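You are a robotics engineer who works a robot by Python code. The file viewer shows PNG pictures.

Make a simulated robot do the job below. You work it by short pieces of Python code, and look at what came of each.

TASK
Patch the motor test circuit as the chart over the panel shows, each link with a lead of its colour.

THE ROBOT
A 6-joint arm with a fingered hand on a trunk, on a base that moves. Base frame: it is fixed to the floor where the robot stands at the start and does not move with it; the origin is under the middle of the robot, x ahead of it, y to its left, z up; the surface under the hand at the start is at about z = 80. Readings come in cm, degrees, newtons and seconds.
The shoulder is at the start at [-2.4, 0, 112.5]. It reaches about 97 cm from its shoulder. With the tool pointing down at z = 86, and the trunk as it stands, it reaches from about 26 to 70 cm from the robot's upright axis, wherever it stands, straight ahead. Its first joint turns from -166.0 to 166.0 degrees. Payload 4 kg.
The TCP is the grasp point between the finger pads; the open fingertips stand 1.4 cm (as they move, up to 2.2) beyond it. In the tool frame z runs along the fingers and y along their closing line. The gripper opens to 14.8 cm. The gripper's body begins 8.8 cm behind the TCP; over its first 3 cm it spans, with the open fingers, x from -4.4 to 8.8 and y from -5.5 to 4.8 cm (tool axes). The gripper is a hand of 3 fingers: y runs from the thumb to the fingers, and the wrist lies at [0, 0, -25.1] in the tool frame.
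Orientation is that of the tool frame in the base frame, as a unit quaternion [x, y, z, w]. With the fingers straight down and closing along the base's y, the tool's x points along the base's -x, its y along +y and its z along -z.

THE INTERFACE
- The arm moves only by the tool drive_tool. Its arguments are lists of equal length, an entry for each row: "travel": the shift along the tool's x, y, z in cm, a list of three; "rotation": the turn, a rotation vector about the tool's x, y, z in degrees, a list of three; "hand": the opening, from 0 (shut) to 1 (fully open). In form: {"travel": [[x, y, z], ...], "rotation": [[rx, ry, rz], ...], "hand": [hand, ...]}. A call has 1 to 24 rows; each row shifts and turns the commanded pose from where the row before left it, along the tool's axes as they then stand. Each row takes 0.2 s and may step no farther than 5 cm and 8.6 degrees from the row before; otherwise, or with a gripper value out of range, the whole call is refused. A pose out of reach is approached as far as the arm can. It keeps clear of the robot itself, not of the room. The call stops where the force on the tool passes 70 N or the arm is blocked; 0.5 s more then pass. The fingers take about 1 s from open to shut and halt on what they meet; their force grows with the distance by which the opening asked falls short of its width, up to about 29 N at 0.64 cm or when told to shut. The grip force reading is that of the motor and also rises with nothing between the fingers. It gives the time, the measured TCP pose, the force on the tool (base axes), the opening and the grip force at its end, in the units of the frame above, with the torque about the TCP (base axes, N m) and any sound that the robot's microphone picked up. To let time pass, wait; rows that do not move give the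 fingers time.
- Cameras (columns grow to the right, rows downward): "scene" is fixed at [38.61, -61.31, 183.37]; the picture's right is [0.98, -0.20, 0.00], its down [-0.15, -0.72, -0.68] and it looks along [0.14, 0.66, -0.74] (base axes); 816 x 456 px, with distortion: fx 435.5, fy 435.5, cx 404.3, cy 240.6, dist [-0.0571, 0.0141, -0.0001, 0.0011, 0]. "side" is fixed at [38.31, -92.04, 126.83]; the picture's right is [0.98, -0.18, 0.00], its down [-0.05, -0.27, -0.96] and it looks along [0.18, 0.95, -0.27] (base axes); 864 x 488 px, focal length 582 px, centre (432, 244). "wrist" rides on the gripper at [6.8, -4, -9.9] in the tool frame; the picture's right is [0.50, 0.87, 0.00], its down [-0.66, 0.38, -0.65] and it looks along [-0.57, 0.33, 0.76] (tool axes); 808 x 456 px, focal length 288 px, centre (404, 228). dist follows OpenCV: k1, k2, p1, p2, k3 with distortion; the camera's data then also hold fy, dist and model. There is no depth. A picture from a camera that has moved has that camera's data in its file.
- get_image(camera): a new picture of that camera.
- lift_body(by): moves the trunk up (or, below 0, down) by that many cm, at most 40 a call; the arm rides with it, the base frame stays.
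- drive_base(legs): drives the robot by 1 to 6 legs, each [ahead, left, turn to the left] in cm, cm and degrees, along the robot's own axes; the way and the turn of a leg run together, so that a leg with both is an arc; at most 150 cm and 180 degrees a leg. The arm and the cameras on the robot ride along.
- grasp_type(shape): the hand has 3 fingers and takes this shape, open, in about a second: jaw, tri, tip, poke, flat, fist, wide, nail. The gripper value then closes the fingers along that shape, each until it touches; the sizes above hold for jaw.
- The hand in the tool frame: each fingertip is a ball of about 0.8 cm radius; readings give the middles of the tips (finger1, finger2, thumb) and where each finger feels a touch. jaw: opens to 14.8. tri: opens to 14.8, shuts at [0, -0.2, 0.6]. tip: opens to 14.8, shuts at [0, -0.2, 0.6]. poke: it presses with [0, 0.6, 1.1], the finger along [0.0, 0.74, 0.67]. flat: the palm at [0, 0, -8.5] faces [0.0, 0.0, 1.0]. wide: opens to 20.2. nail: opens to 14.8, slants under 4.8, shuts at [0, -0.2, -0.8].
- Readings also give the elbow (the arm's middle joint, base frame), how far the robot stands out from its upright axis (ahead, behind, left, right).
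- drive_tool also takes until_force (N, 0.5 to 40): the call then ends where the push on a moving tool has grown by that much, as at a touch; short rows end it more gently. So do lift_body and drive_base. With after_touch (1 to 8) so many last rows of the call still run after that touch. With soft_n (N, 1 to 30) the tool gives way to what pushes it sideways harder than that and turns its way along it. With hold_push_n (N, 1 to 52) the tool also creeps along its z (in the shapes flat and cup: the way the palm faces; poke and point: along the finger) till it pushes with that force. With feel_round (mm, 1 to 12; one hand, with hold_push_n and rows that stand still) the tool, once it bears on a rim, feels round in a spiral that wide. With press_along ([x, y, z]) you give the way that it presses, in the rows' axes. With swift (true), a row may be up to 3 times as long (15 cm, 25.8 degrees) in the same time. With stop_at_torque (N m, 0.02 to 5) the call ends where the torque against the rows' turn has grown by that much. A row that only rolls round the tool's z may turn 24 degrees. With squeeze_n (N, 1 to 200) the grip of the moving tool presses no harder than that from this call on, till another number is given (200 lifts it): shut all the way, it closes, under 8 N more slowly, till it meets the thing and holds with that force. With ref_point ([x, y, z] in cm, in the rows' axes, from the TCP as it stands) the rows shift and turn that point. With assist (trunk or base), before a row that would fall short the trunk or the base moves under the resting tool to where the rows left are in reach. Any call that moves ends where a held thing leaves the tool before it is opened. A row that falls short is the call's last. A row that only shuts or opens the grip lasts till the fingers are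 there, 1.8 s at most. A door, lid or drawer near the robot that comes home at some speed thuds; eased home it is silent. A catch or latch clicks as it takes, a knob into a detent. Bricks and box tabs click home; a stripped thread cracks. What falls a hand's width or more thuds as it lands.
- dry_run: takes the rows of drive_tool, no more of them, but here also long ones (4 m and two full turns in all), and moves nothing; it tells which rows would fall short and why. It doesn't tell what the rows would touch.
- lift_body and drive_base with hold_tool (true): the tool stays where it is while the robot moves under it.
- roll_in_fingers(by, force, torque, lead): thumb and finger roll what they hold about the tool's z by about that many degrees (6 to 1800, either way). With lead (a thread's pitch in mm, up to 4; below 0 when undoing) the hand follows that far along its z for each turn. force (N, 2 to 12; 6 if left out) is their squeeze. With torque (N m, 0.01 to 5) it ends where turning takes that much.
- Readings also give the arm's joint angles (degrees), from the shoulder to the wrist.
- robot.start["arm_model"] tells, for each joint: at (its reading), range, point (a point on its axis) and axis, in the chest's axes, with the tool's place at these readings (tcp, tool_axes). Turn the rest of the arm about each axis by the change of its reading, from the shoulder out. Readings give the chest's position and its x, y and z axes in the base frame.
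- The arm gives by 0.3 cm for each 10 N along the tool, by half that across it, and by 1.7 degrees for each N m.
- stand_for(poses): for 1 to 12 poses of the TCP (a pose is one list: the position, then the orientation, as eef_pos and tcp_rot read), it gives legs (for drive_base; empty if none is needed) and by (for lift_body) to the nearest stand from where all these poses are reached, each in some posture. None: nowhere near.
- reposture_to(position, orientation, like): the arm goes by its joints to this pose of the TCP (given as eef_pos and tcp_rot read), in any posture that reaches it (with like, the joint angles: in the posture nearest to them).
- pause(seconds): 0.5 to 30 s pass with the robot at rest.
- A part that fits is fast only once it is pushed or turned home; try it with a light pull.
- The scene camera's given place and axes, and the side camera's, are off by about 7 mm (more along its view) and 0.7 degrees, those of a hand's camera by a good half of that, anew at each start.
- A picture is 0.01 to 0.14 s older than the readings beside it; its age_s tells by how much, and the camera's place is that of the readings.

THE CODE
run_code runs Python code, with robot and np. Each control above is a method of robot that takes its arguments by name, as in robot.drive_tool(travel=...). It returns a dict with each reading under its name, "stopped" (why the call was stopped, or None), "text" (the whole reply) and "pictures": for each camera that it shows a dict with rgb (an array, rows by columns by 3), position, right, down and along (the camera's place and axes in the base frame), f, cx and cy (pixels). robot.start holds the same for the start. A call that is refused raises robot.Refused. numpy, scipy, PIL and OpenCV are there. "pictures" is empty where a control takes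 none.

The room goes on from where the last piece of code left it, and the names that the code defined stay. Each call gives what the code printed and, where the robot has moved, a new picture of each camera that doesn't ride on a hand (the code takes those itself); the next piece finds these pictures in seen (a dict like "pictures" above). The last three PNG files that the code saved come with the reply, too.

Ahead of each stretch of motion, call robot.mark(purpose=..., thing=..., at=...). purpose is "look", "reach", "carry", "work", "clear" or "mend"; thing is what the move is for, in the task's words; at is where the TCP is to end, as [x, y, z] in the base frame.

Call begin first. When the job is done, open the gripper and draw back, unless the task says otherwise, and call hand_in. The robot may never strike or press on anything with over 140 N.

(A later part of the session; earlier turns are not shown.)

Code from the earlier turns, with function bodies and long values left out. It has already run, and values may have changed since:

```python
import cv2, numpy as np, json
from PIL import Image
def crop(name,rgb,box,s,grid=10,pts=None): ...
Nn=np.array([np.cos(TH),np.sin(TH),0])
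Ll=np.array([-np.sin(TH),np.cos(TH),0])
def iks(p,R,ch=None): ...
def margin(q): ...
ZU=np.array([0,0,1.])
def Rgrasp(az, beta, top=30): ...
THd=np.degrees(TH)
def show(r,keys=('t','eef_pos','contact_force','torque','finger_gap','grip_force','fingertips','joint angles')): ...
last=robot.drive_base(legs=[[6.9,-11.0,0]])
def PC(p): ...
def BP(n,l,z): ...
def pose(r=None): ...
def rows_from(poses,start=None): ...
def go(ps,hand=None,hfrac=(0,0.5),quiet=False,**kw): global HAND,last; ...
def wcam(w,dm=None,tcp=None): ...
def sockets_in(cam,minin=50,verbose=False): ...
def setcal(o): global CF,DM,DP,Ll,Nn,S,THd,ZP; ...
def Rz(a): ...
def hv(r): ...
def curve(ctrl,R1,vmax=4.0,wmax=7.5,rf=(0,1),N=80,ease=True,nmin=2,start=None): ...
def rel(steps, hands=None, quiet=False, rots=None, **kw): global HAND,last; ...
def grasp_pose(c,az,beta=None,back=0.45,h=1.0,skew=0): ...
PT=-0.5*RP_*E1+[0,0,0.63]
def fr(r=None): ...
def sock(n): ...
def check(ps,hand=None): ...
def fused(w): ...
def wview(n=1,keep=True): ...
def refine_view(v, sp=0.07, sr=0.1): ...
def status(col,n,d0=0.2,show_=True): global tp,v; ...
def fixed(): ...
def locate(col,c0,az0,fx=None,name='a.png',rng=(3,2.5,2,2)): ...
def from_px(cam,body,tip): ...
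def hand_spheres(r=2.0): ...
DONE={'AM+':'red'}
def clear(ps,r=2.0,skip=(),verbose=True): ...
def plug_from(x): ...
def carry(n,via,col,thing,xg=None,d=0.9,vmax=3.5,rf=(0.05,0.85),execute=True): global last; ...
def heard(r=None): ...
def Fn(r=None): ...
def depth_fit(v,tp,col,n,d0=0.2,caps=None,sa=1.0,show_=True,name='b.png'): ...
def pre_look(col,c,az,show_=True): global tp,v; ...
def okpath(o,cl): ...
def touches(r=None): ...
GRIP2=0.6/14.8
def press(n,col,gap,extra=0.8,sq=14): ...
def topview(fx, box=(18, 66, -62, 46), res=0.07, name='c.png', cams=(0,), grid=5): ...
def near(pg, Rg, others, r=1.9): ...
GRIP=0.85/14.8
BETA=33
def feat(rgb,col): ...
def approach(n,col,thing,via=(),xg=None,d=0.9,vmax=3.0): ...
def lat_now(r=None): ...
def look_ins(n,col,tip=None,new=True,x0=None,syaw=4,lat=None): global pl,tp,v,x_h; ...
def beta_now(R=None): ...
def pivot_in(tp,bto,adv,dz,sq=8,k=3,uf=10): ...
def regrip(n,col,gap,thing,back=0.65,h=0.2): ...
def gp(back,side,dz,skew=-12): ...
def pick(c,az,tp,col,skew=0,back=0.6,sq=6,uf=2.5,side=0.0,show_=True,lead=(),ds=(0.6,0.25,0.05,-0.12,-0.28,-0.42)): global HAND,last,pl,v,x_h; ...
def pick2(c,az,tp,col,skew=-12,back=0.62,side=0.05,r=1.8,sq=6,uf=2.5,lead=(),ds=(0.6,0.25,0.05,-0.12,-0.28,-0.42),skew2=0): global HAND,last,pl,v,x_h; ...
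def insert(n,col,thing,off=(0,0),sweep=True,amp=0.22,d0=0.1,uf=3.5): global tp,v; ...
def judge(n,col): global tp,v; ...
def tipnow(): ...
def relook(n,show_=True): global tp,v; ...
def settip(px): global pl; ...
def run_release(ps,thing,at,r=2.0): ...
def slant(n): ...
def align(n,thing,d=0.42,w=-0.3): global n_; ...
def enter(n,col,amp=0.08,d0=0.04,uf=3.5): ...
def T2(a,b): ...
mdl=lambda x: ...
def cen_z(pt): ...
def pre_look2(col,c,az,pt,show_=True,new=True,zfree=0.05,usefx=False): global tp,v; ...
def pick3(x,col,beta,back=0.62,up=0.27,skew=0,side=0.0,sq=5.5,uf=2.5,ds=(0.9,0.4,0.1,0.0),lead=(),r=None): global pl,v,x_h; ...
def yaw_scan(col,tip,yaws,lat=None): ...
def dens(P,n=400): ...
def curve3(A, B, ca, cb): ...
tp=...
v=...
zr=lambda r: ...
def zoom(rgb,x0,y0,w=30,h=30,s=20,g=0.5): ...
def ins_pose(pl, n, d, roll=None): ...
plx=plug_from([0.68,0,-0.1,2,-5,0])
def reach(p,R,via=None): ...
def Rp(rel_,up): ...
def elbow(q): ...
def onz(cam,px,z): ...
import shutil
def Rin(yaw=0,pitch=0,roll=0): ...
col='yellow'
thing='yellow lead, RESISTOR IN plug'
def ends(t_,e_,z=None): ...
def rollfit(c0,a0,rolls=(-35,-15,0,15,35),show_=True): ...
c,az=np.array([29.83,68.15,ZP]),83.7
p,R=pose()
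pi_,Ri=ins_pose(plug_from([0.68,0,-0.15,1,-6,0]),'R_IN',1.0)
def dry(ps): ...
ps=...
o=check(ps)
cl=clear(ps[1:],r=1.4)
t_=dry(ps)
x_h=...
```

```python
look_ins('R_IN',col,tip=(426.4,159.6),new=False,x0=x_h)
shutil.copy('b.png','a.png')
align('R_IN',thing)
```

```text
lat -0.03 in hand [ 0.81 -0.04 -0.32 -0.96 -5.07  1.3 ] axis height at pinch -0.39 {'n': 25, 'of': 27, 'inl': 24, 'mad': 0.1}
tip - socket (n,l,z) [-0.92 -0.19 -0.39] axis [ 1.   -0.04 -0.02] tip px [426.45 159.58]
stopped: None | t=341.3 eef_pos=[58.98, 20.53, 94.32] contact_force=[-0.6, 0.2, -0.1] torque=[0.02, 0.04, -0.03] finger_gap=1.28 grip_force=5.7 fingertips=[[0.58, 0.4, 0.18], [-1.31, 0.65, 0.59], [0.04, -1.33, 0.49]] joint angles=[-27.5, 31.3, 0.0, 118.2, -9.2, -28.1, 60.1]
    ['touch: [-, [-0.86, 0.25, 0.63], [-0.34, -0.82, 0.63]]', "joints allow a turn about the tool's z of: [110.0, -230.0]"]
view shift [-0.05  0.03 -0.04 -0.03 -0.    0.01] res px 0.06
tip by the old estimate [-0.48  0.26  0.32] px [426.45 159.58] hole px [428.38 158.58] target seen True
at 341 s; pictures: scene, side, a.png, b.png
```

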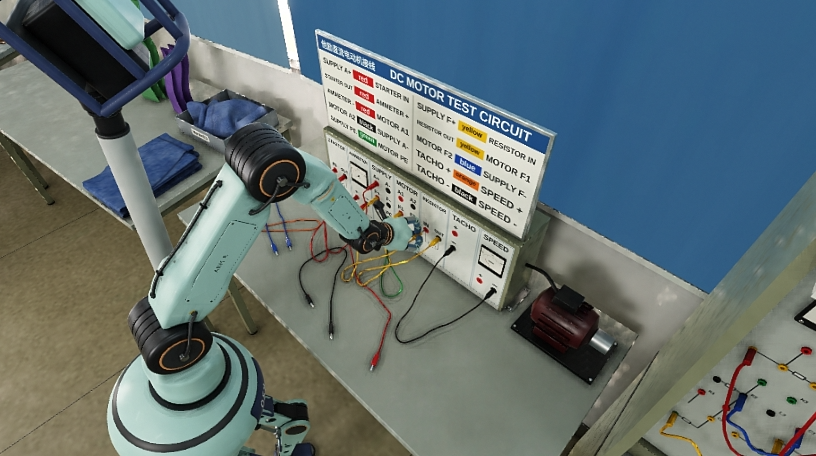

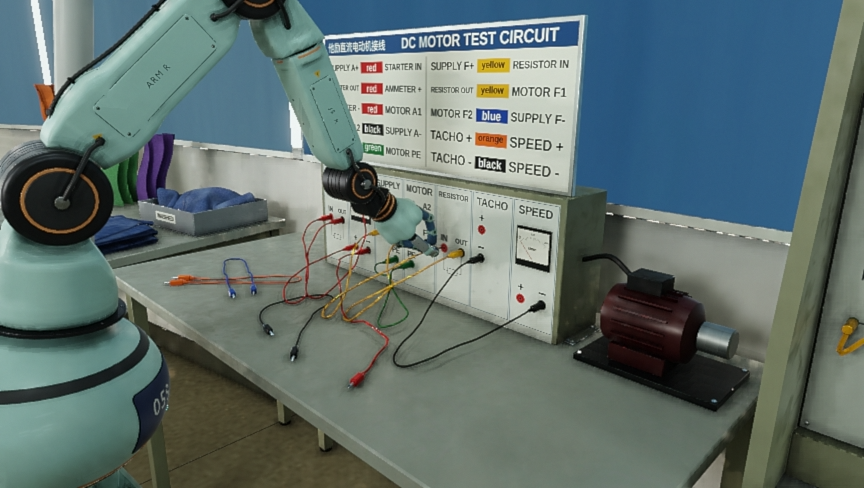

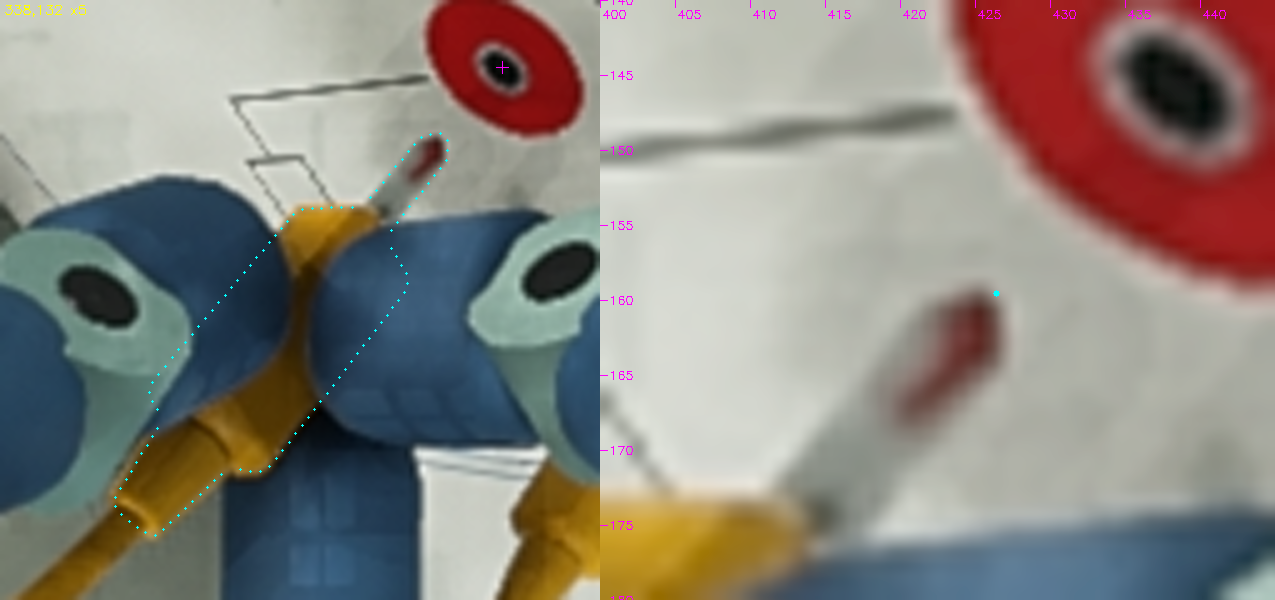

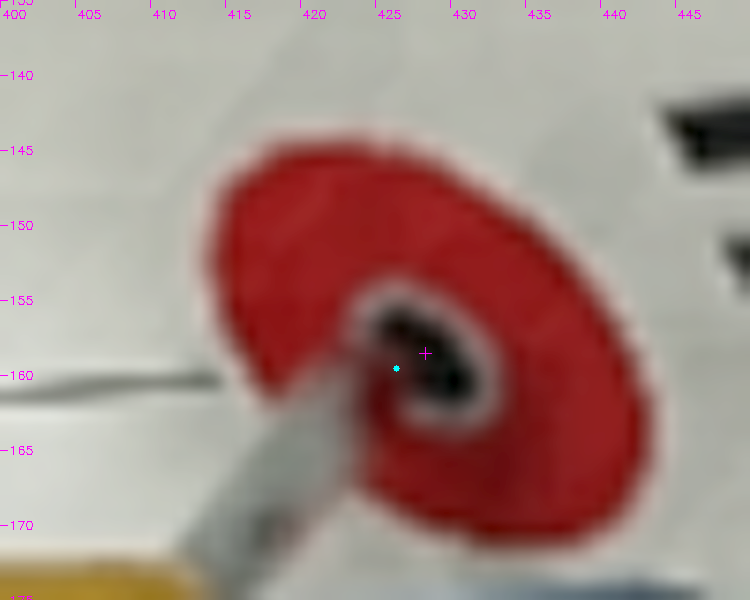

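```python
settip((426.7,158.6))
ok,x=enter('R_IN',col,amp=0.06,d0=0.03)
```

```text
tip shift [0.04 0.03 0.01]
stopped: None | t=343.2 eef_pos=[59.9, 20.86, 93.85] contact_force=[-2.1, -1.4, 0.3] torque=[0.0, 0.02, 0.02] finger_gap=1.31 grip_force=5.5 fingertips=[[0.58, 0.4, 0.18], [-1.22, 0.81, 0.48], [0.04, -1.33, 0.49]] joint angles=[-27.3, 32.4, 0.0, 116.2, -9.9, -27.2, 60.8]
    ['touch: [-, [-0.91, 0.34, 0.53], [-0.27, -0.76, 0.48]]', "joints allow a turn about the tool's z of: [110.0, -230.0]"]
view shift [ 0.   -0.01  0.11 -0.01 -0.02 -0.  ] res px 0.12
tip by the old estimate [0.48 0.02 0.06]
gap, yaw, pitch, roll, dl, dz [ 1.15  2.85 -1.   -1.48 -0.01  0.01] {'n': 26, 'of': 31, 'inl': 26, 'mad': 0.09}
by the hole: centre [ 0.89 -0.15 -0.39] axis at pinch (left,up) [-0.17 -0.48] yaw,pitch [ 1.7 -5.9] lat reading -0.07
entered [-2.52  0.04  0.3 ]
at 343 s; pictures: scene, side, b.png
```

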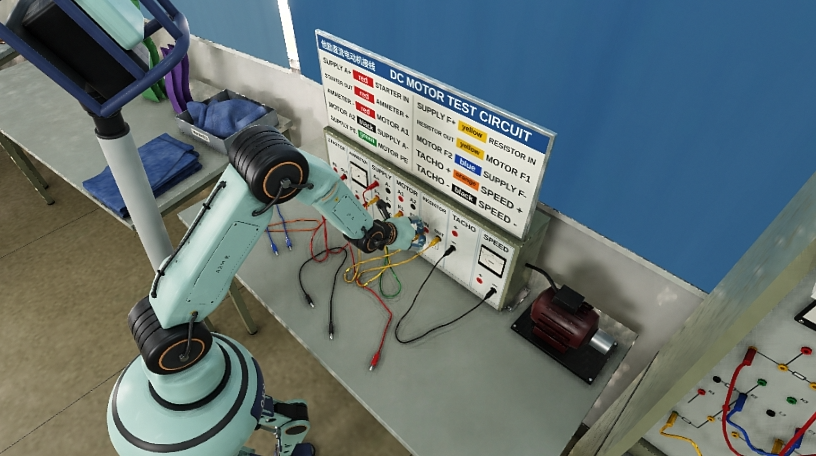

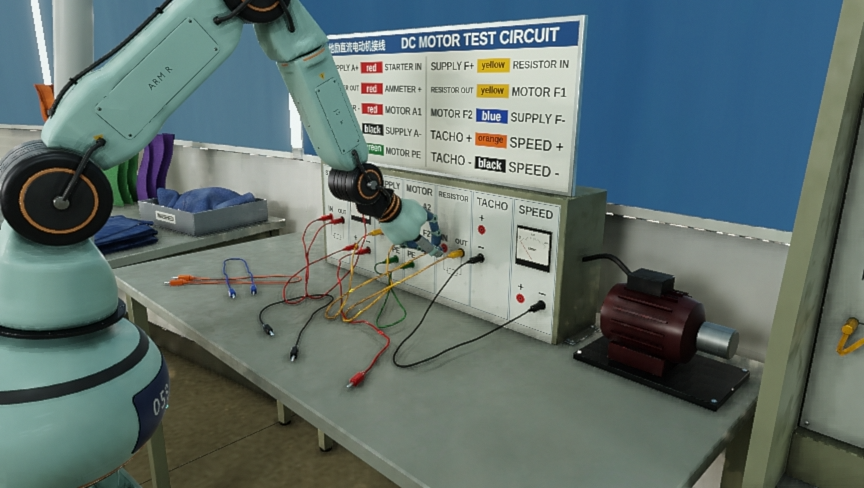

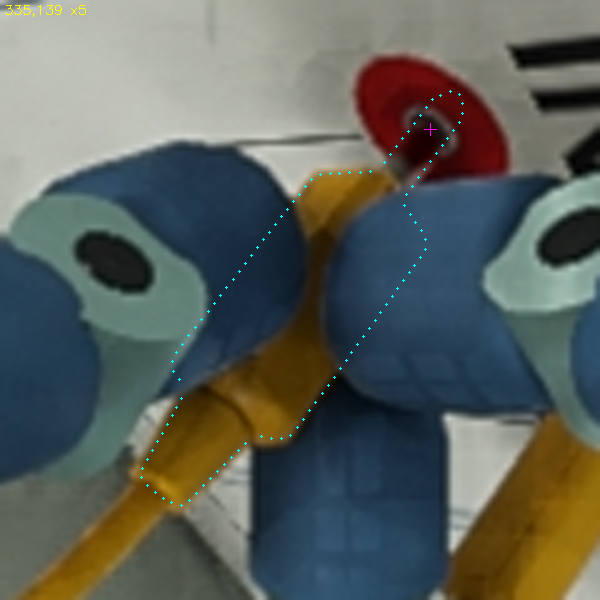

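```python
print(GRIP,GRIP2,PT,hv(1.55),hv(1.4),hv(1.3))
G=Rgrasp(0,BETA).T
for t in last['touch']:
    if t is not None: print('touch (along,left,up) rel. socket axis',PC(tp[0]+tp[1]@np.array(t)-sock('R_IN')))
for t in last['fingertips']: print('tip',PC(tp[0]+tp[1]@np.array(t)-sock('R_IN')))
```

```text
0.05743243243243243 0.040540540540540536 [-0.66 -0.38  0.63] 0.1054054054054054 0.08513513513513511 0.07162162162162163
touch (along,left,up) rel. socket axis [-3.38 -0.75  0.61]
touch (along,left,up) rel. socket axis [-3.44  0.52  0.65]
tip [-2.85 -0.05  1.87]
tip [-3.42 -1.31  0.62]
tip [-3.45  1.17  0.63]
at 343 s; pictures: none, as the robot has not moved
```

```python
rel([0.18*Nn-0.03*ZU]*3,until_force=4)
x=status(col,'R_IN',0.75); print(Fn(),last['touch'])
```

```text
stopped: None | t=344.1 eef_pos=[60.37, 21.13, 93.83] contact_force=[-3.4, -1.9, -0.4] torque=[-0.02, 0.05, 0.0] finger_gap=1.32 grip_force=5.4 fingertips=[[0.58, 0.4, 0.18], [-1.2, 0.68, 0.6], [0.04, -1.33, 0.49]] joint angles=[-27.4, 32.9, 0.0, 115.2, -10.0, -26.7, 60.9]
    ['touch: [-, [-0.93, 0.18, 0.59], [-0.33, -0.88, 0.39]]', "joints allow a turn about the tool's z of: [110.0, -230.0]"]
view shift [-0.05 -0.01  0.11 -0.03 -0.02 -0.  ] res px 0.12
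TCP-socket [-2.93 -0.01  1.32] F(n,l,z) [-3.88  0.36 -0.4 ] r [0.7  1.38 1.33]
gap, yaw, pitch, roll, dl, dz [ 0.84  0.13 -0.26 17.11 -0.01  0.02] {'n': 26, 'of': 30, 'inl': 26, 'mad': 0.19}
[-3.88  0.36 -0.4 ] [None, [-0.93, 0.18, 0.59], [-0.33, -0.88, 0.39]]
at 344 s; pictures: scene, side, b.png
```

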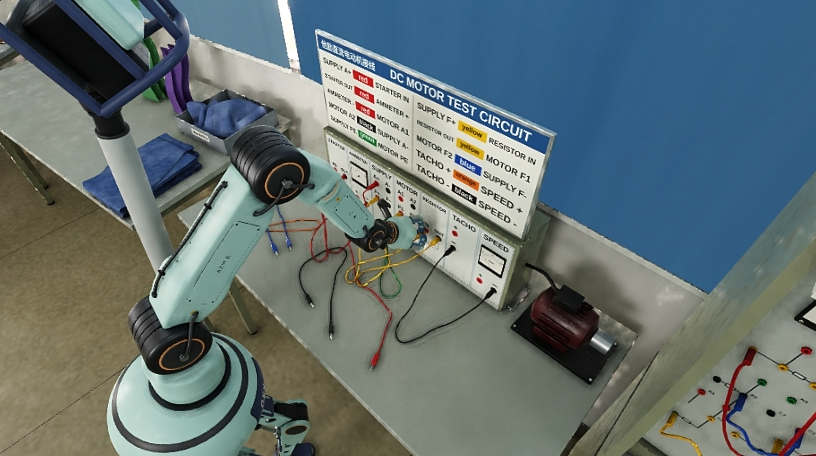

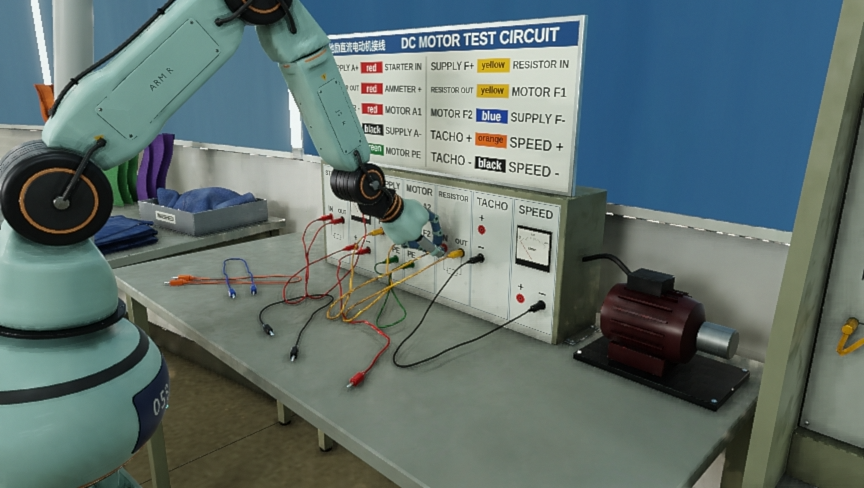

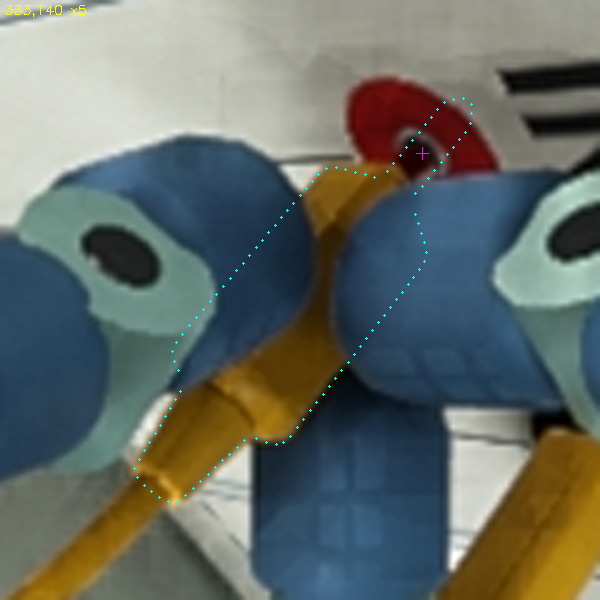

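```python
x=regrip('R_IN',col,0.82,thing,back=0.7,h=0.14); print(Fn(),last['touch'])
```

```text
shift [-0.01  0.01 -0.19]
stopped: None | t=346.5 eef_pos=[60.47, 21.22, 93.64] contact_force=[-0.7, 1.1, 1.5] torque=[0.03, -0.03, 0.02] finger_gap=1.35 grip_force=9.5 fingertips=[[0.58, 0.4, 0.18], [-1.05, 0.71, 0.55], [0.04, -1.33, 0.49]] joint angles=[-27.4, 33.3, 0.0, 115.0, -9.9, -27.1, 60.8]
    ['mean force: [-0.19, 0.31, 0.2]', 'touch: [[0.19, 0.48, 1.1], [-0.77, 0.24, 0.56], [-0.31, -0.81, 0.46]]', "joints allow a turn about the tool's z of: [110.0, -230.0]"]
view shift [-0.04 -0.02  0.05 -0.04 -0.03  0.02] res px 0.15
TCP-socket [-2.77 -0.03  1.11] F(n,l,z) [0.05 1.3  1.5 ] r [0.7  1.27 1.33]
gap, yaw, pitch, roll, dl, dz [ 0.75  1.97  0.29  3.81 -0.01  0.04] {'n': 28, 'of': 33, 'inl': 28, 'mad': 0.18}
[0.02 0.36 0.2 ] [[0.19, 0.48, 1.1], [-0.77, 0.24, 0.56], [-0.31, -0.81, 0.46]]
at 347 s; pictures: scene, side, b.png
```

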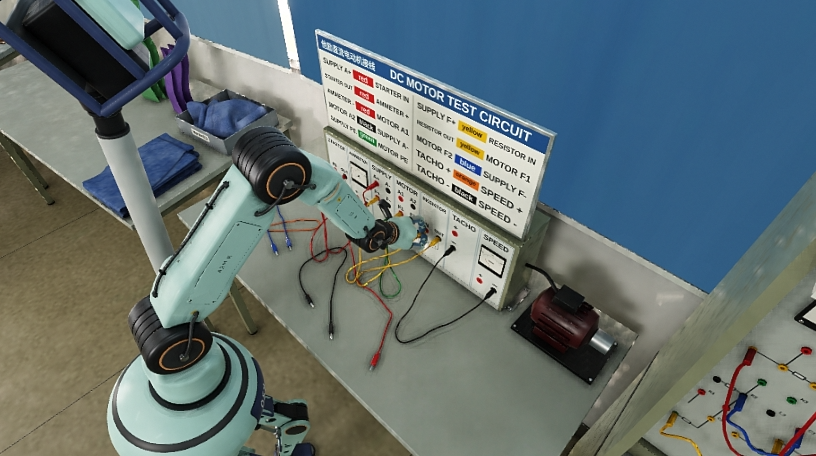

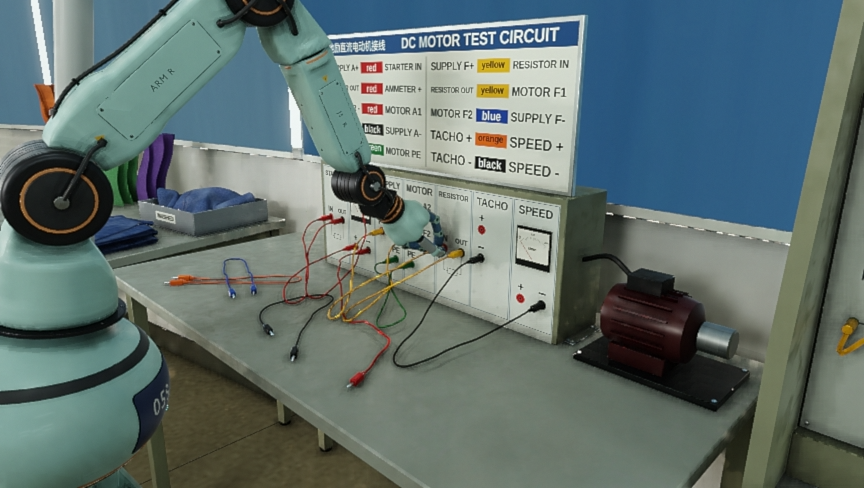

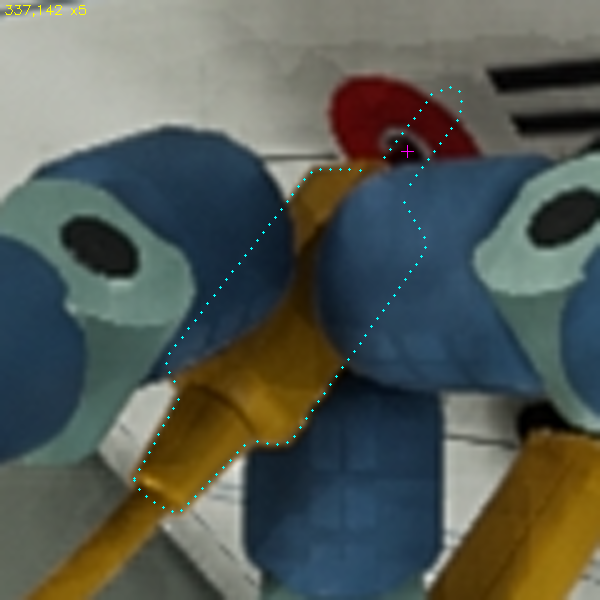

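```python
press('R_IN',col,0.78); print(DONE)
```

```text
stopped: None | t=347.8 eef_pos=[61.22, 21.78, 93.79] contact_force=[-8.1, -6.3, 4.2] torque=[0.0, -0.03, 0.0] finger_gap=1.29 grip_force=13.7 fingertips=[[0.41, 0.22, 0.05], [-1.23, 0.55, 0.5], [0.04, -1.33, 0.49]] joint angles=[-27.6, 34.1, 0.0, 112.8, -10.0, -25.4, 61.1]
    ['touch: [[0.17, 0.08, 1.03], [-0.92, 0.12, 0.53], [-0.27, -0.92, 0.55]]', "joints allow a turn about the tool's z of: [110.0, -230.0]", 'heard: snap']
push [-10.24  -0.6    4.2 ] snap True
pull [1.95 0.61 2.69] [] None
view shift [-0.04  0.04  0.05  0.01  0.02  0.01] res px 0.09
TCP-socket [-2.04  0.01  1.13] F(n,l,z) [ 1.94 -0.36  2.6 ] r [0.53 1.31 1.33]
gap, yaw, pitch, roll, dl, dz [ 0.18 -0.1   0.02 15.98 -0.01  0.  ] {'n': 19, 'of': 30, 'inl': 19, 'mad': 0.05}
HOLDS
{'AM+': 'red', 'ST_OUT': 'red', 'ST_IN': 'red', 'A+': 'red', 'SP-': 'black', 'T-': 'black', 'R_OUT': 'yellow', 'MPE': 'green', 'SPE': 'green', 'F1': 'yellow', 'AM-': 'red', 'F+': 'yellow', 'R_IN': 'yellow'}
at 349 s; pictures: scene, side, b.png
```

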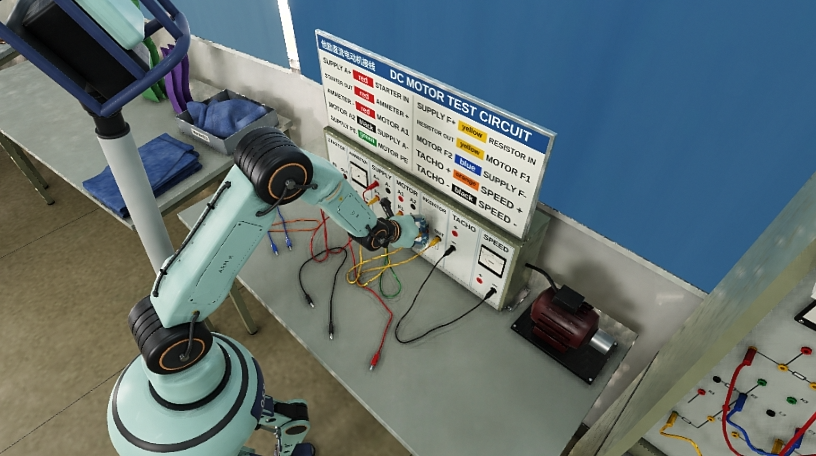

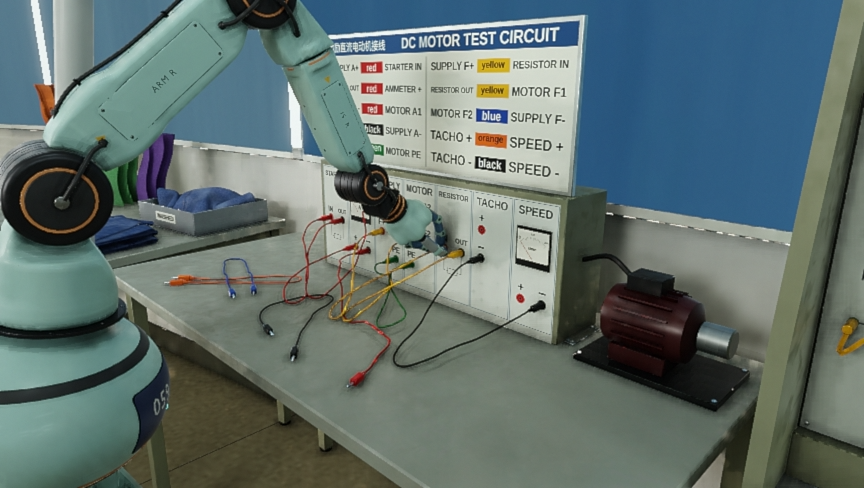

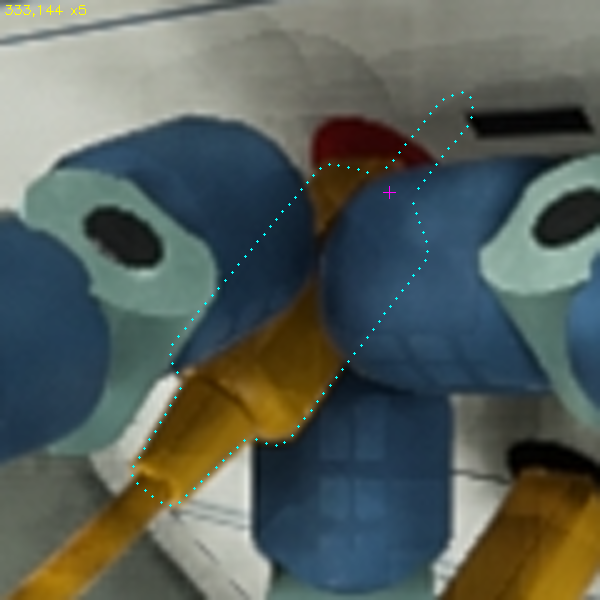

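```python
fx=fixed()
B1=locate('blue',BP(35,20.3,80.6),THd-111,fx,'a.png'); B2=locate('blue',BP(39.2,18.8,80.6),THd-115,fx,'b.png')
for nm,(A_,B_) in dict(B1=(B1,B2),B2=(B2,B1)).items():
    for sk in (-13,0,8):
        pg,Rg=grasp_pose(A_[0],A_[1],back=0.65,skew=sk); print(nm,sk,[near(pg,Rg,[B_],r) for r in (1.4,1.8,2.0)],[ (q.round(),margin(q).round()) for q in iks(pg,Rg) if q[4]<0])
topview(fx,box=(22,66,-25,50),res=0.06,cams=(0,))
```

```text
plug at [17.34 36.1  80.6 ] panel [34.75 19.9  80.6 ] az -78.2 rel -112.8 {'n': 17, 'of': 20, 'inl': 17, 'mad': 0.21}
plug at [21.96 36.34 80.6 ] panel [38.7  17.48 80.6 ] az -81.8 rel -116.4 {'n': 11, 'of': 19, 'inl': 11, 'mad': 0.15}
B1 -13 [[(np.float64(0.86), 24)], [(np.float64(0.62), 24)], [(np.float64(0.45), 23)]] [(array([ -77.,   92.,   20.,  164., -123.,   51.]), np.float64(-8.0)), (array([ -77.,  100.,    4.,  162., -131.,   48.]), np.float64(-16.0))]
B1 0 [[(np.float64(1.52), 23)], [(np.float64(1.2), 23)], [(np.float64(1.06), 23)]] [(array([ -81.,   86.,   34.,  156., -114.,   45.]), np.float64(1.0))]
B1 8 [[(np.float64(1.85), 21)], [(np.float64(1.58), 22)], [(np.float64(1.42), 22)]] [(array([ -83.,   83.,   42.,  152., -109.,   42.]), np.float64(6.0))]
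B2 -13 [[(np.float64(1.68), 12)], [(np.float64(1.41), 12)], [(np.float64(1.29), 12)]] []
B2 0 [[(np.float64(1.09), 13)], [(np.float64(0.8), 13)], [(np.float64(0.68), 13)]] [(array([ -76.,   96.,   12.,  153., -124.,   38.]), np.float64(-9.0))]
B2 8 [[(np.float64(0.72), 14)], [(np.float64(0.4), 13)], [(np.float64(0.24), 13)]] [(array([ -79.,   87.,   31.,  150., -113.,   38.]), np.float64(2.0))]
at 349 s; pictures: a.png, b.png, c.png
```

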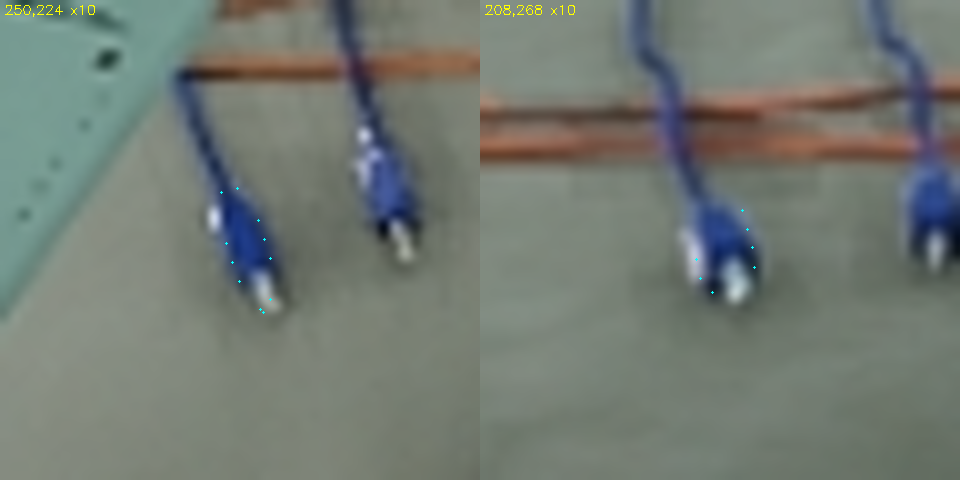

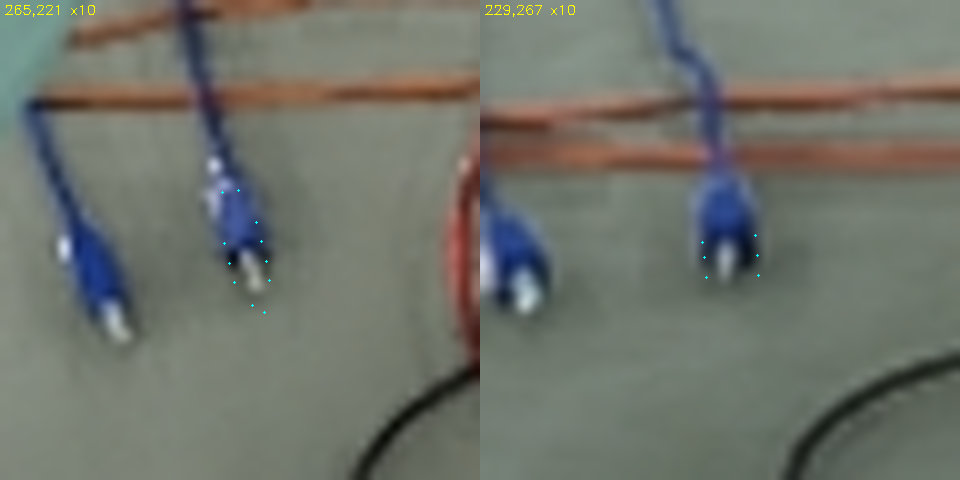

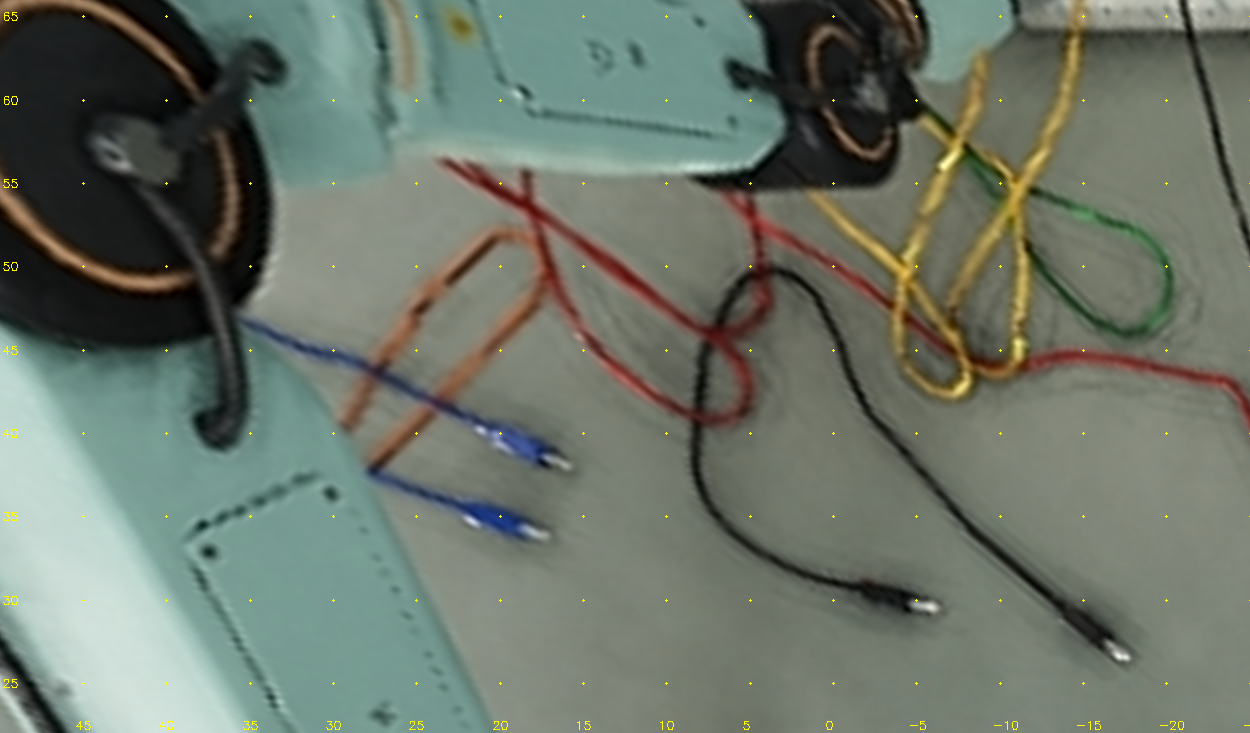

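```python
print([ (j['range']) for j in robot.start['arm_model']['joints']] if 'joints' in robot.start['arm_model'] else robot.start['arm_model'])
B2=(BP(39.2,18.6,ZP),THd-116)
def best_q(p_,R_0,shift=np.zeros(3)):
    qs=[q for q in iks(p_-shift,R_0) if q[4]<0]
    if not qs: return None
    q=max(qs,key=margin); return q.round().astype(int).tolist(),int(margin(q))
cands=dict(B1=B1,B2=B2,B1b=(BP(32,16,ZP),THd-145),O1=(BP(31.5,37.5,ZP),THd+137),O2=(BP(29,35,ZP),THd+137),RRa=(BP(29.8,-31.7,ZP),THd-152),K1a=(BP(30.3,-3,ZP),THd-103),K1b=(BP(28,-16,ZP),THd-128))
for sh in (0,15,25):
    print('shift',sh)
    for nm,(c_,a_) in cands.items():
        print('  ',nm,[(b,best_q(*grasp_pose(c_,a_,beta=b,back=0.65),shift=sh*Ll)) for b in (33,42)])
    print('  ',[(n,best_q(*ins_pose(plx,n,0),shift=sh*Ll)) for n in ('F-','A2','SP+')])
```

```text
{'at': [-34.9, -9.32, 0.0, 101.43, -4.39, 81.66, -54.7], 'range': [[-164.0, 164.0], [-84.0, 118.0], [0.0, 0.0], [2.0, 147.0], [-164.0, 164.0], [-115.0, 115.0], [-172.0, 172.0]], 'point': [[3.0, 0.0, -16.75], [3.0, 0.0, 0.0], [1.51, -1.04, 11.08], [1.1, -1.32, 37.56], [10.28, 5.08, 40.95], [29.54, 18.52, 40.09], [30.47, 18.52, 33.15]], 'axis': [[0.0, 0.0, -1.0], [-0.5722, 0.8201, 0.0], [0.0, 0.0, 0.0], [-0.5722, 0.8201, 0.0], [0.8196, 0.5718, -0.0368], [-0.5728, 0.8161, -0.0765], [0.1324, 0.0, -0.9912]], 'slides': [False, False, False, False, False, False, False], 'tcp': [32.86, 18.52, 15.24], 'tool_axes': [[-0.9912, 0.0, -0.1324], [0.0, 1.0, 0.0], [0.1324, 0.0, -0.9912]]}
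shift 0
   B1 [(33, ([-81, 86, 34, 156, -114, 45], 1)), (42, ([-81, 76, 52, 159, -98, 48], 4))]
   B2 [(33, None), (42, ([-77, 81, 38, 158, -105, 44], 6))]
   B1b [(33, ([-70, 77, 51, 176, -106, 65], -12)), (42, ([-71, 69, 64, 176, -92, 66], -11))]
   O1 [(33, ([-67, 69, 71, -127, -68, 101], 37)), (42, ([-70, 64, 75, -132, -60, 106], 31))]
   O2 [(33, ([-66, 65, 81, -125, -64, 96], 38)), (42, ([-69, 61, 85, -130, -56, 100], 33))]
   RRa [(33, ([-23, 57, 92, 145, -78, 47], 19)), (42, ([-21, 51, 99, 146, -68, 46], 18))]
   K1a [(33, ([-70, 58, 102, 140, -74, 54], 23)), (42, ([-69, 52, 109, 140, -65, 53], 24))]
   K1b [(33, ([-49, 54, 107, 143, -71, 56], 20)), (42, ([-47, 49, 113, 142, -61, 56], 21))]
   [('F-', ([-48, 35, 115, 32, -31, 37], 32)), ('A2', ([-36, 25, 118, 15, -22, 45], 29)), ('SP+', ([-5, 44, 103, -44, -30, 82], 44))]
shift 15
   B1 [(33, ([-71, 67, 77, 150, -90, 49], 13)), (42, ([-70, 61, 85, 151, -79, 49], 12))]
   B2 [(33, ([-67, 70, 67, 150, -95, 45], 14)), (42, ([-66, 64, 76, 151, -84, 46], 12))]
   B1b [(33, ([-58, 65, 78, 167, -90, 59], -2)), (42, ([-58, 58, 87, 167, -79, 60], -2))]
   O1 [(33, ([-54, 60, 90, -132, -67, 87], 31)), (42, ([-57, 55, 95, -136, -58, 91], 28))]
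   O2 [(33, ([-52, 58, 97, -132, -64, 83], 31)), (42, ([-55, 53, 102, -134, -55, 86], 29))]
   RRa [(33, ([-9, 60, 81, 135, -79, 35], 28)), (42, ([-7, 55, 87, 138, -69, 33], 26))]
   K1a [(33, ([-54, 53, 117, 122, -65, 58], 29)), (42, ([-51, 47, 122, 121, -56, 57], 25))]
   K1b [(33, ([-30, 52, 111, 127, -66, 52], 36)), (42, ([-28, 47, 115, 126, -57, 51], 31))]
   [('F-', ([-29, 32, 117, -1, -28, 56], 29)), ('A2', ([-17, 26, 113, -34, -20, 80], 33)), ('SP+', ([7, 52, 81, -80, -32, 112], 60))]
shift 25
   B1 [(33, ([-63, 61, 92, 143, -80, 50], 20)), (42, ([-61, 55, 98, 144, -70, 49], 20))]
   B2 [(33, ([-59, 64, 81, 143, -85, 45], 20)), (42, ([-57, 58, 89, 144, -75, 45], 19))]
   B1b [(33, ([-49, 60, 88, 159, -84, 56], 4)), (42, ([-48, 54, 96, 159, -73, 56], 4))]
   O1 [(33, ([-43, 57, 96, -139, -68, 81], 24)), (42, ([-46, 52, 102, -141, -59, 84], 22))]
   O2 [(33, ([-41, 55, 103, -140, -65, 77], 24)), (42, ([-44, 50, 108, -141, -56, 80], 22))]
   RRa [(33, ([-1, 66, 66, 131, -81, 24], 32)), (42, ([2, 61, 72, 136, -72, 23], 28))]
   K1a [(33, ([-40, 51, 122, 108, -62, 60], 25)), (42, ([-37, 45, 125, 106, -53, 57], 21))]
   K1b [(33, ([-18, 52, 107, 118, -65, 47], 39)), (42, ([-16, 47, 111, 118, -56, 44], 35))]
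   [('F-', ([-17, 33, 113, -26, -27, 72], 34)), ('A2', ([-6, 30, 105, -63, -23, 104], 42)), ('SP+', ([14, 63, 58, -103, -37, 135], 37))]
at 349 s; pictures: none, as the robot has not moved
```

```python
col='blue'; thing='blue lead, SUPPLY F- plug'
p,R=pose(); back=-R[:,2]; pe=BP(48,-13,104); Re=Rgrasp(THd-20,BETA)
ps=[(p,R),(p+0.8*back,R)]; ps+=curve([p+9*back,pe],Re,vmax=4,rf=(0.35,1),start=ps[-1]); o=check(ps); cl=clear(ps[3:]); t_=dry(ps); print(t_)
if okpath(o,cl) and 'short' not in t_:
    robot.mark(purpose='reach',thing=thing,at=list(map(float,grasp_pose(*B2)[0])))
    go(ps,[hv(1.55),hv(1.7)]+[hv(1.9)]*(len(ps)-2))
    d=22*Ll; last=robot.drive_base(legs=[[float(d[0]),float(d[1]),0]]); show(last); print(last['text']); print(PC(pose()[0]))
```

```text
rows 8 end [-46.  10. 140.  48. -41.  34.] max err 0.01 min margin 7.0 min|j6| 26.0 max step 17.0
clearance {'panel': 4.5, 'table': 15.5, 'plugs': 3.3} {'panel': (0, np.int64(0)), 'table': (0, np.int64(20)), 'plugs': (0, ('R_IN', 10))}
every row is in reach
stopped: None | t=350.9 eef_pos=[46.85, 16.32, 103.95] contact_force=[0.0, -0.4, -1.1] torque=[0.0, 0.01, -0.02] finger_gap=2.27 grip_force=0.0 fingertips=[[1.6, 0.91, 0.58], [-1.58, 0.88, 0.6], [-0.01, -1.85, 0.65]] joint angles=[-46.3, 10.3, 0.0, 140.2, 47.8, -41.4, 34.0]
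    ["joints allow a turn about the tool's z of: [130.0, -200.0]"]
stopped: None | t=353.5 eef_pos=[34.43, 34.38, 103.9] contact_force=[-0.1, 0.6, 0.1] torque=[-0.02, 0.0, 0.01] finger_gap=2.28 grip_force=0.0 fingertips=[[1.71, 0.88, 0.59], [-1.58, 0.88, 0.6], [-0.01, -1.85, 0.65]] joint angles=[-46.2, 10.3, 0.0, 140.2, 47.7, -41.3, 34.0]
t: 353.5
eef_pos: [34.43, 34.38, 103.9]
tcp_rot: [0.814, 0.332, 0.472, 0.065]
contact_force: [-0.1, 0.6, 0.1]
torque: [-0.02, 0.0, 0.01]
finger_gap: 2.28
grip_force: 0.0
shape: jaw
fingertips: [[1.71, 0.88, 0.59], [-1.58, 0.88, 0.6], [-0.01, -1.85, 0.65]]
joint angles: [-46.2, 10.3, 0.0, 140.2, 47.7, -41.3, 34.0]
elbow: [4.27, 14.43, 147.22]
trunk travel left (down, up): [-27.5, 4.2]
robot x, y, heading: [-5.4, 7.02, 0.0]
stands out: [42.7, 27.8, 35.1, 26.0]
chest position: [-10.98, 6.93, 112.9]
chest axes: [[0.9912, 0.0, -0.1321], [0.0, 1.0, -0.0002], [0.1321, 0.0003, 0.9912]]
[ 47.85   8.79 103.9 ]
at 353 s; pictures: scene, side
```

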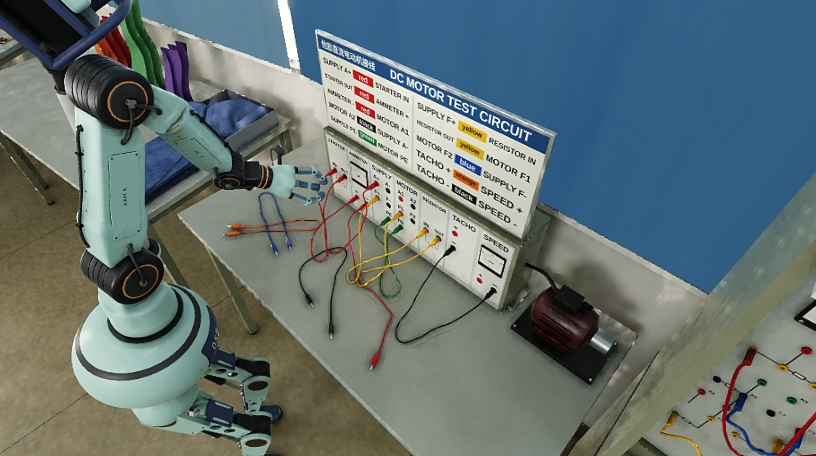

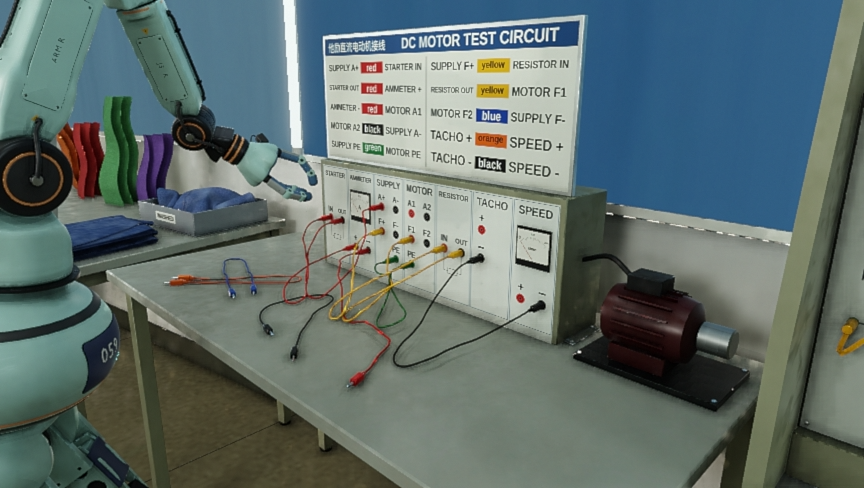

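```python
fx=fixed(); v=wview(2); v['sock']=sockets_in(wcam(v),minin=42,verbose=True); tp=refine_view(v,sp=0.3,sr=0.3)
Image.fromarray(v['rgb']).save('a.png')
topview(fx,box=(20,66,-40,50),res=0.07,cams=(0,))
crop('b.png',fx[1]['rgb'],(290,190,500,345),6)
B1=locate('blue',B1[0],B1[1],fx,None); B2=locate('blue',B2[0],B2[1],fx,None)
```

```text
AM+ [285.3  18.8] r 0.959 56 off l,z [-0.01 -0.02]
AM- [328.8  59.7] r 0.96 49 off l,z [-0.04 -0.03]
A+ [452.7  57.9] r 0.962 46 off l,z [-0.04 -0.01]
A- [478.2  95.7] r 0.929 72 off l,z [-0.02  0.01]
F+ [403.4  78.8] r 0.961 48 off l,z [-0.02  0.  ]
F- [431.  109.9] r 0.932 48 off l,z [-0.03  0.02]
A1 [499.8 127.8] r 0.915 66 off l,z [-0.02  0.02]
A2 [515.7 151.7] r 0.908 64 off l,z [-0.02  0.01]
F1 [454.7 137.1] r 0.947 47 off l,z [-0.05 -0.01]
MPE [418.7 144.3] r 0.929 45 off l,z [-0.04 -0.  ]
view shift [ 0.01  0.03 -0.02  0.02  0.01 -0.04] res px 0.18
plug at [17.32 36.16 80.6 ] panel [34.77 19.96 80.6 ] az -77.0 rel -111.6 {'n': 20, 'of': 22, 'inl': 17, 'mad': 0.27}
plug at [21.97 36.62 80.6 ] panel [38.86 17.7  80.6 ] az -83.3 rel -117.8 {'n': 11, 'of': 22, 'inl': 11, 'mad': 0.16}
at 353 s; pictures: a.png, c.png, b.png
```

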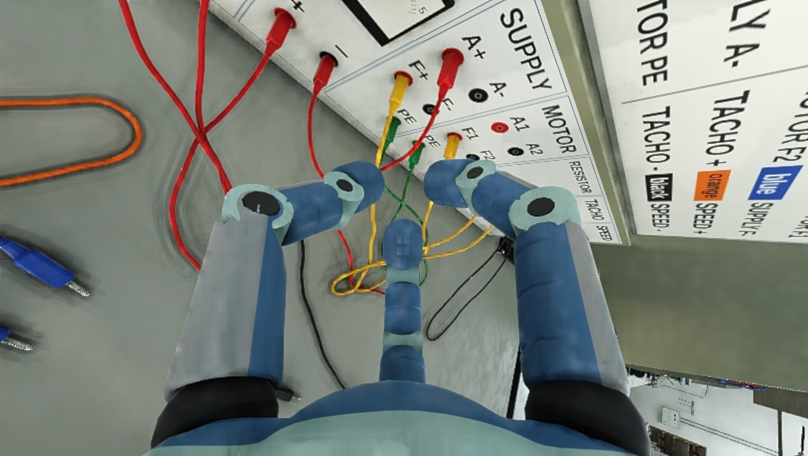

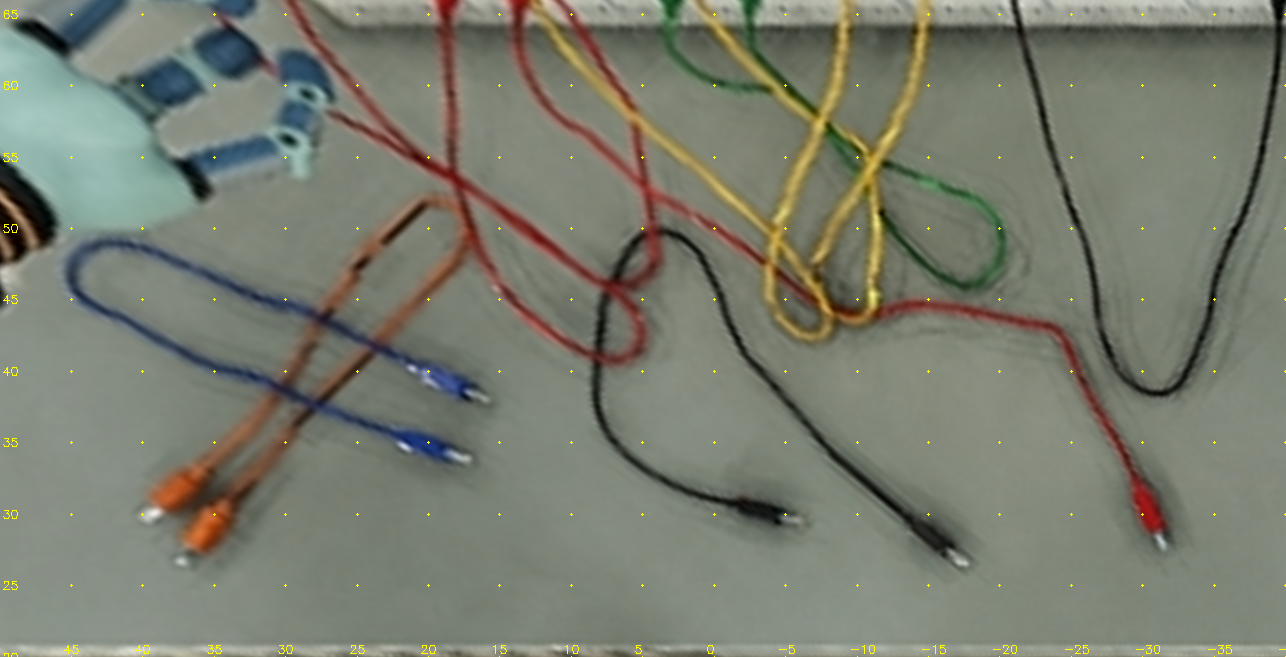

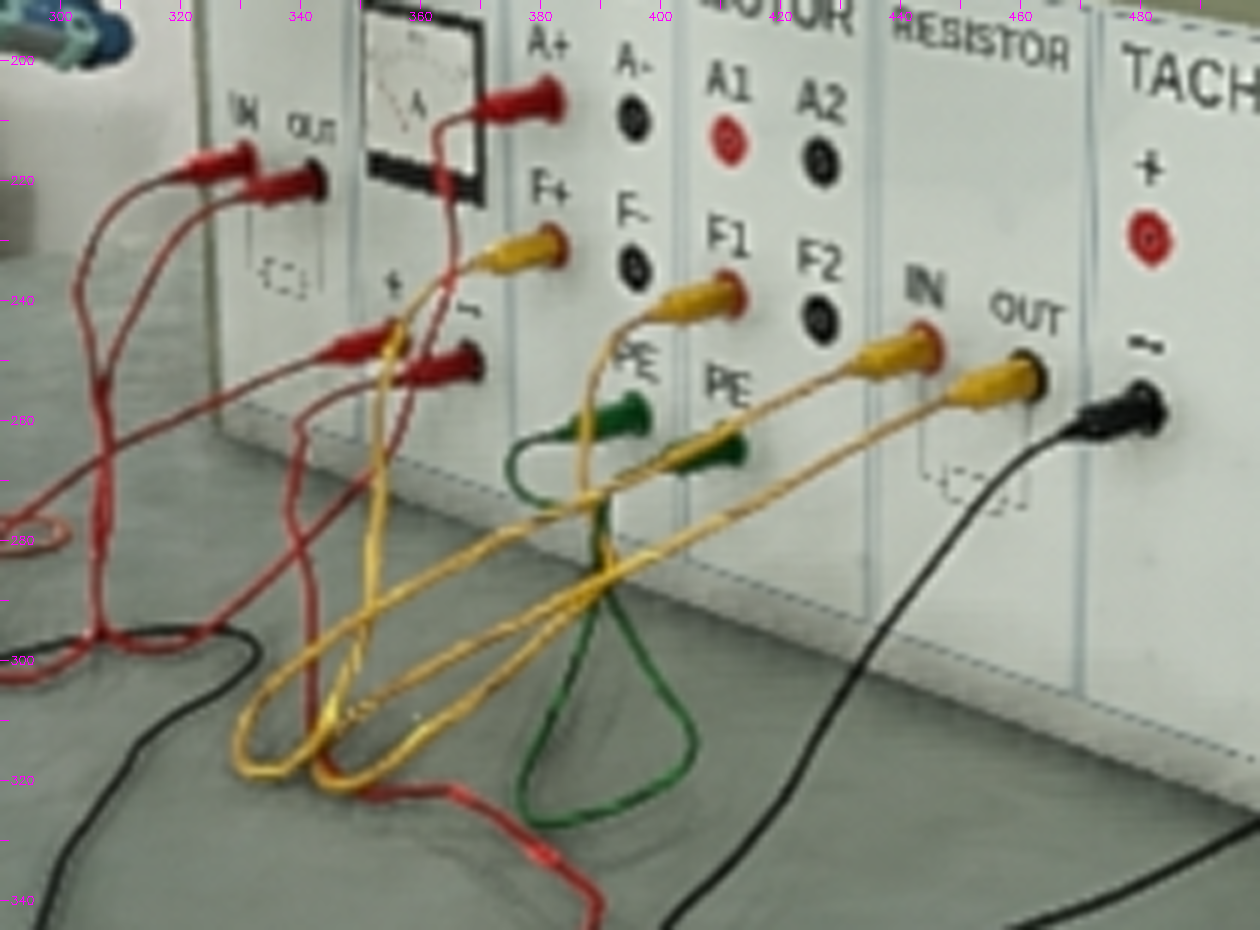

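```python
crop('a.png',fx[0]['rgb'],(335,175,455,295),9)
Image.fromarray(zoom(v['rgb'],340,40,150,150,6,0.9)).save('b.png')
```

```text
at 353 s; pictures: a.png, b.png
```

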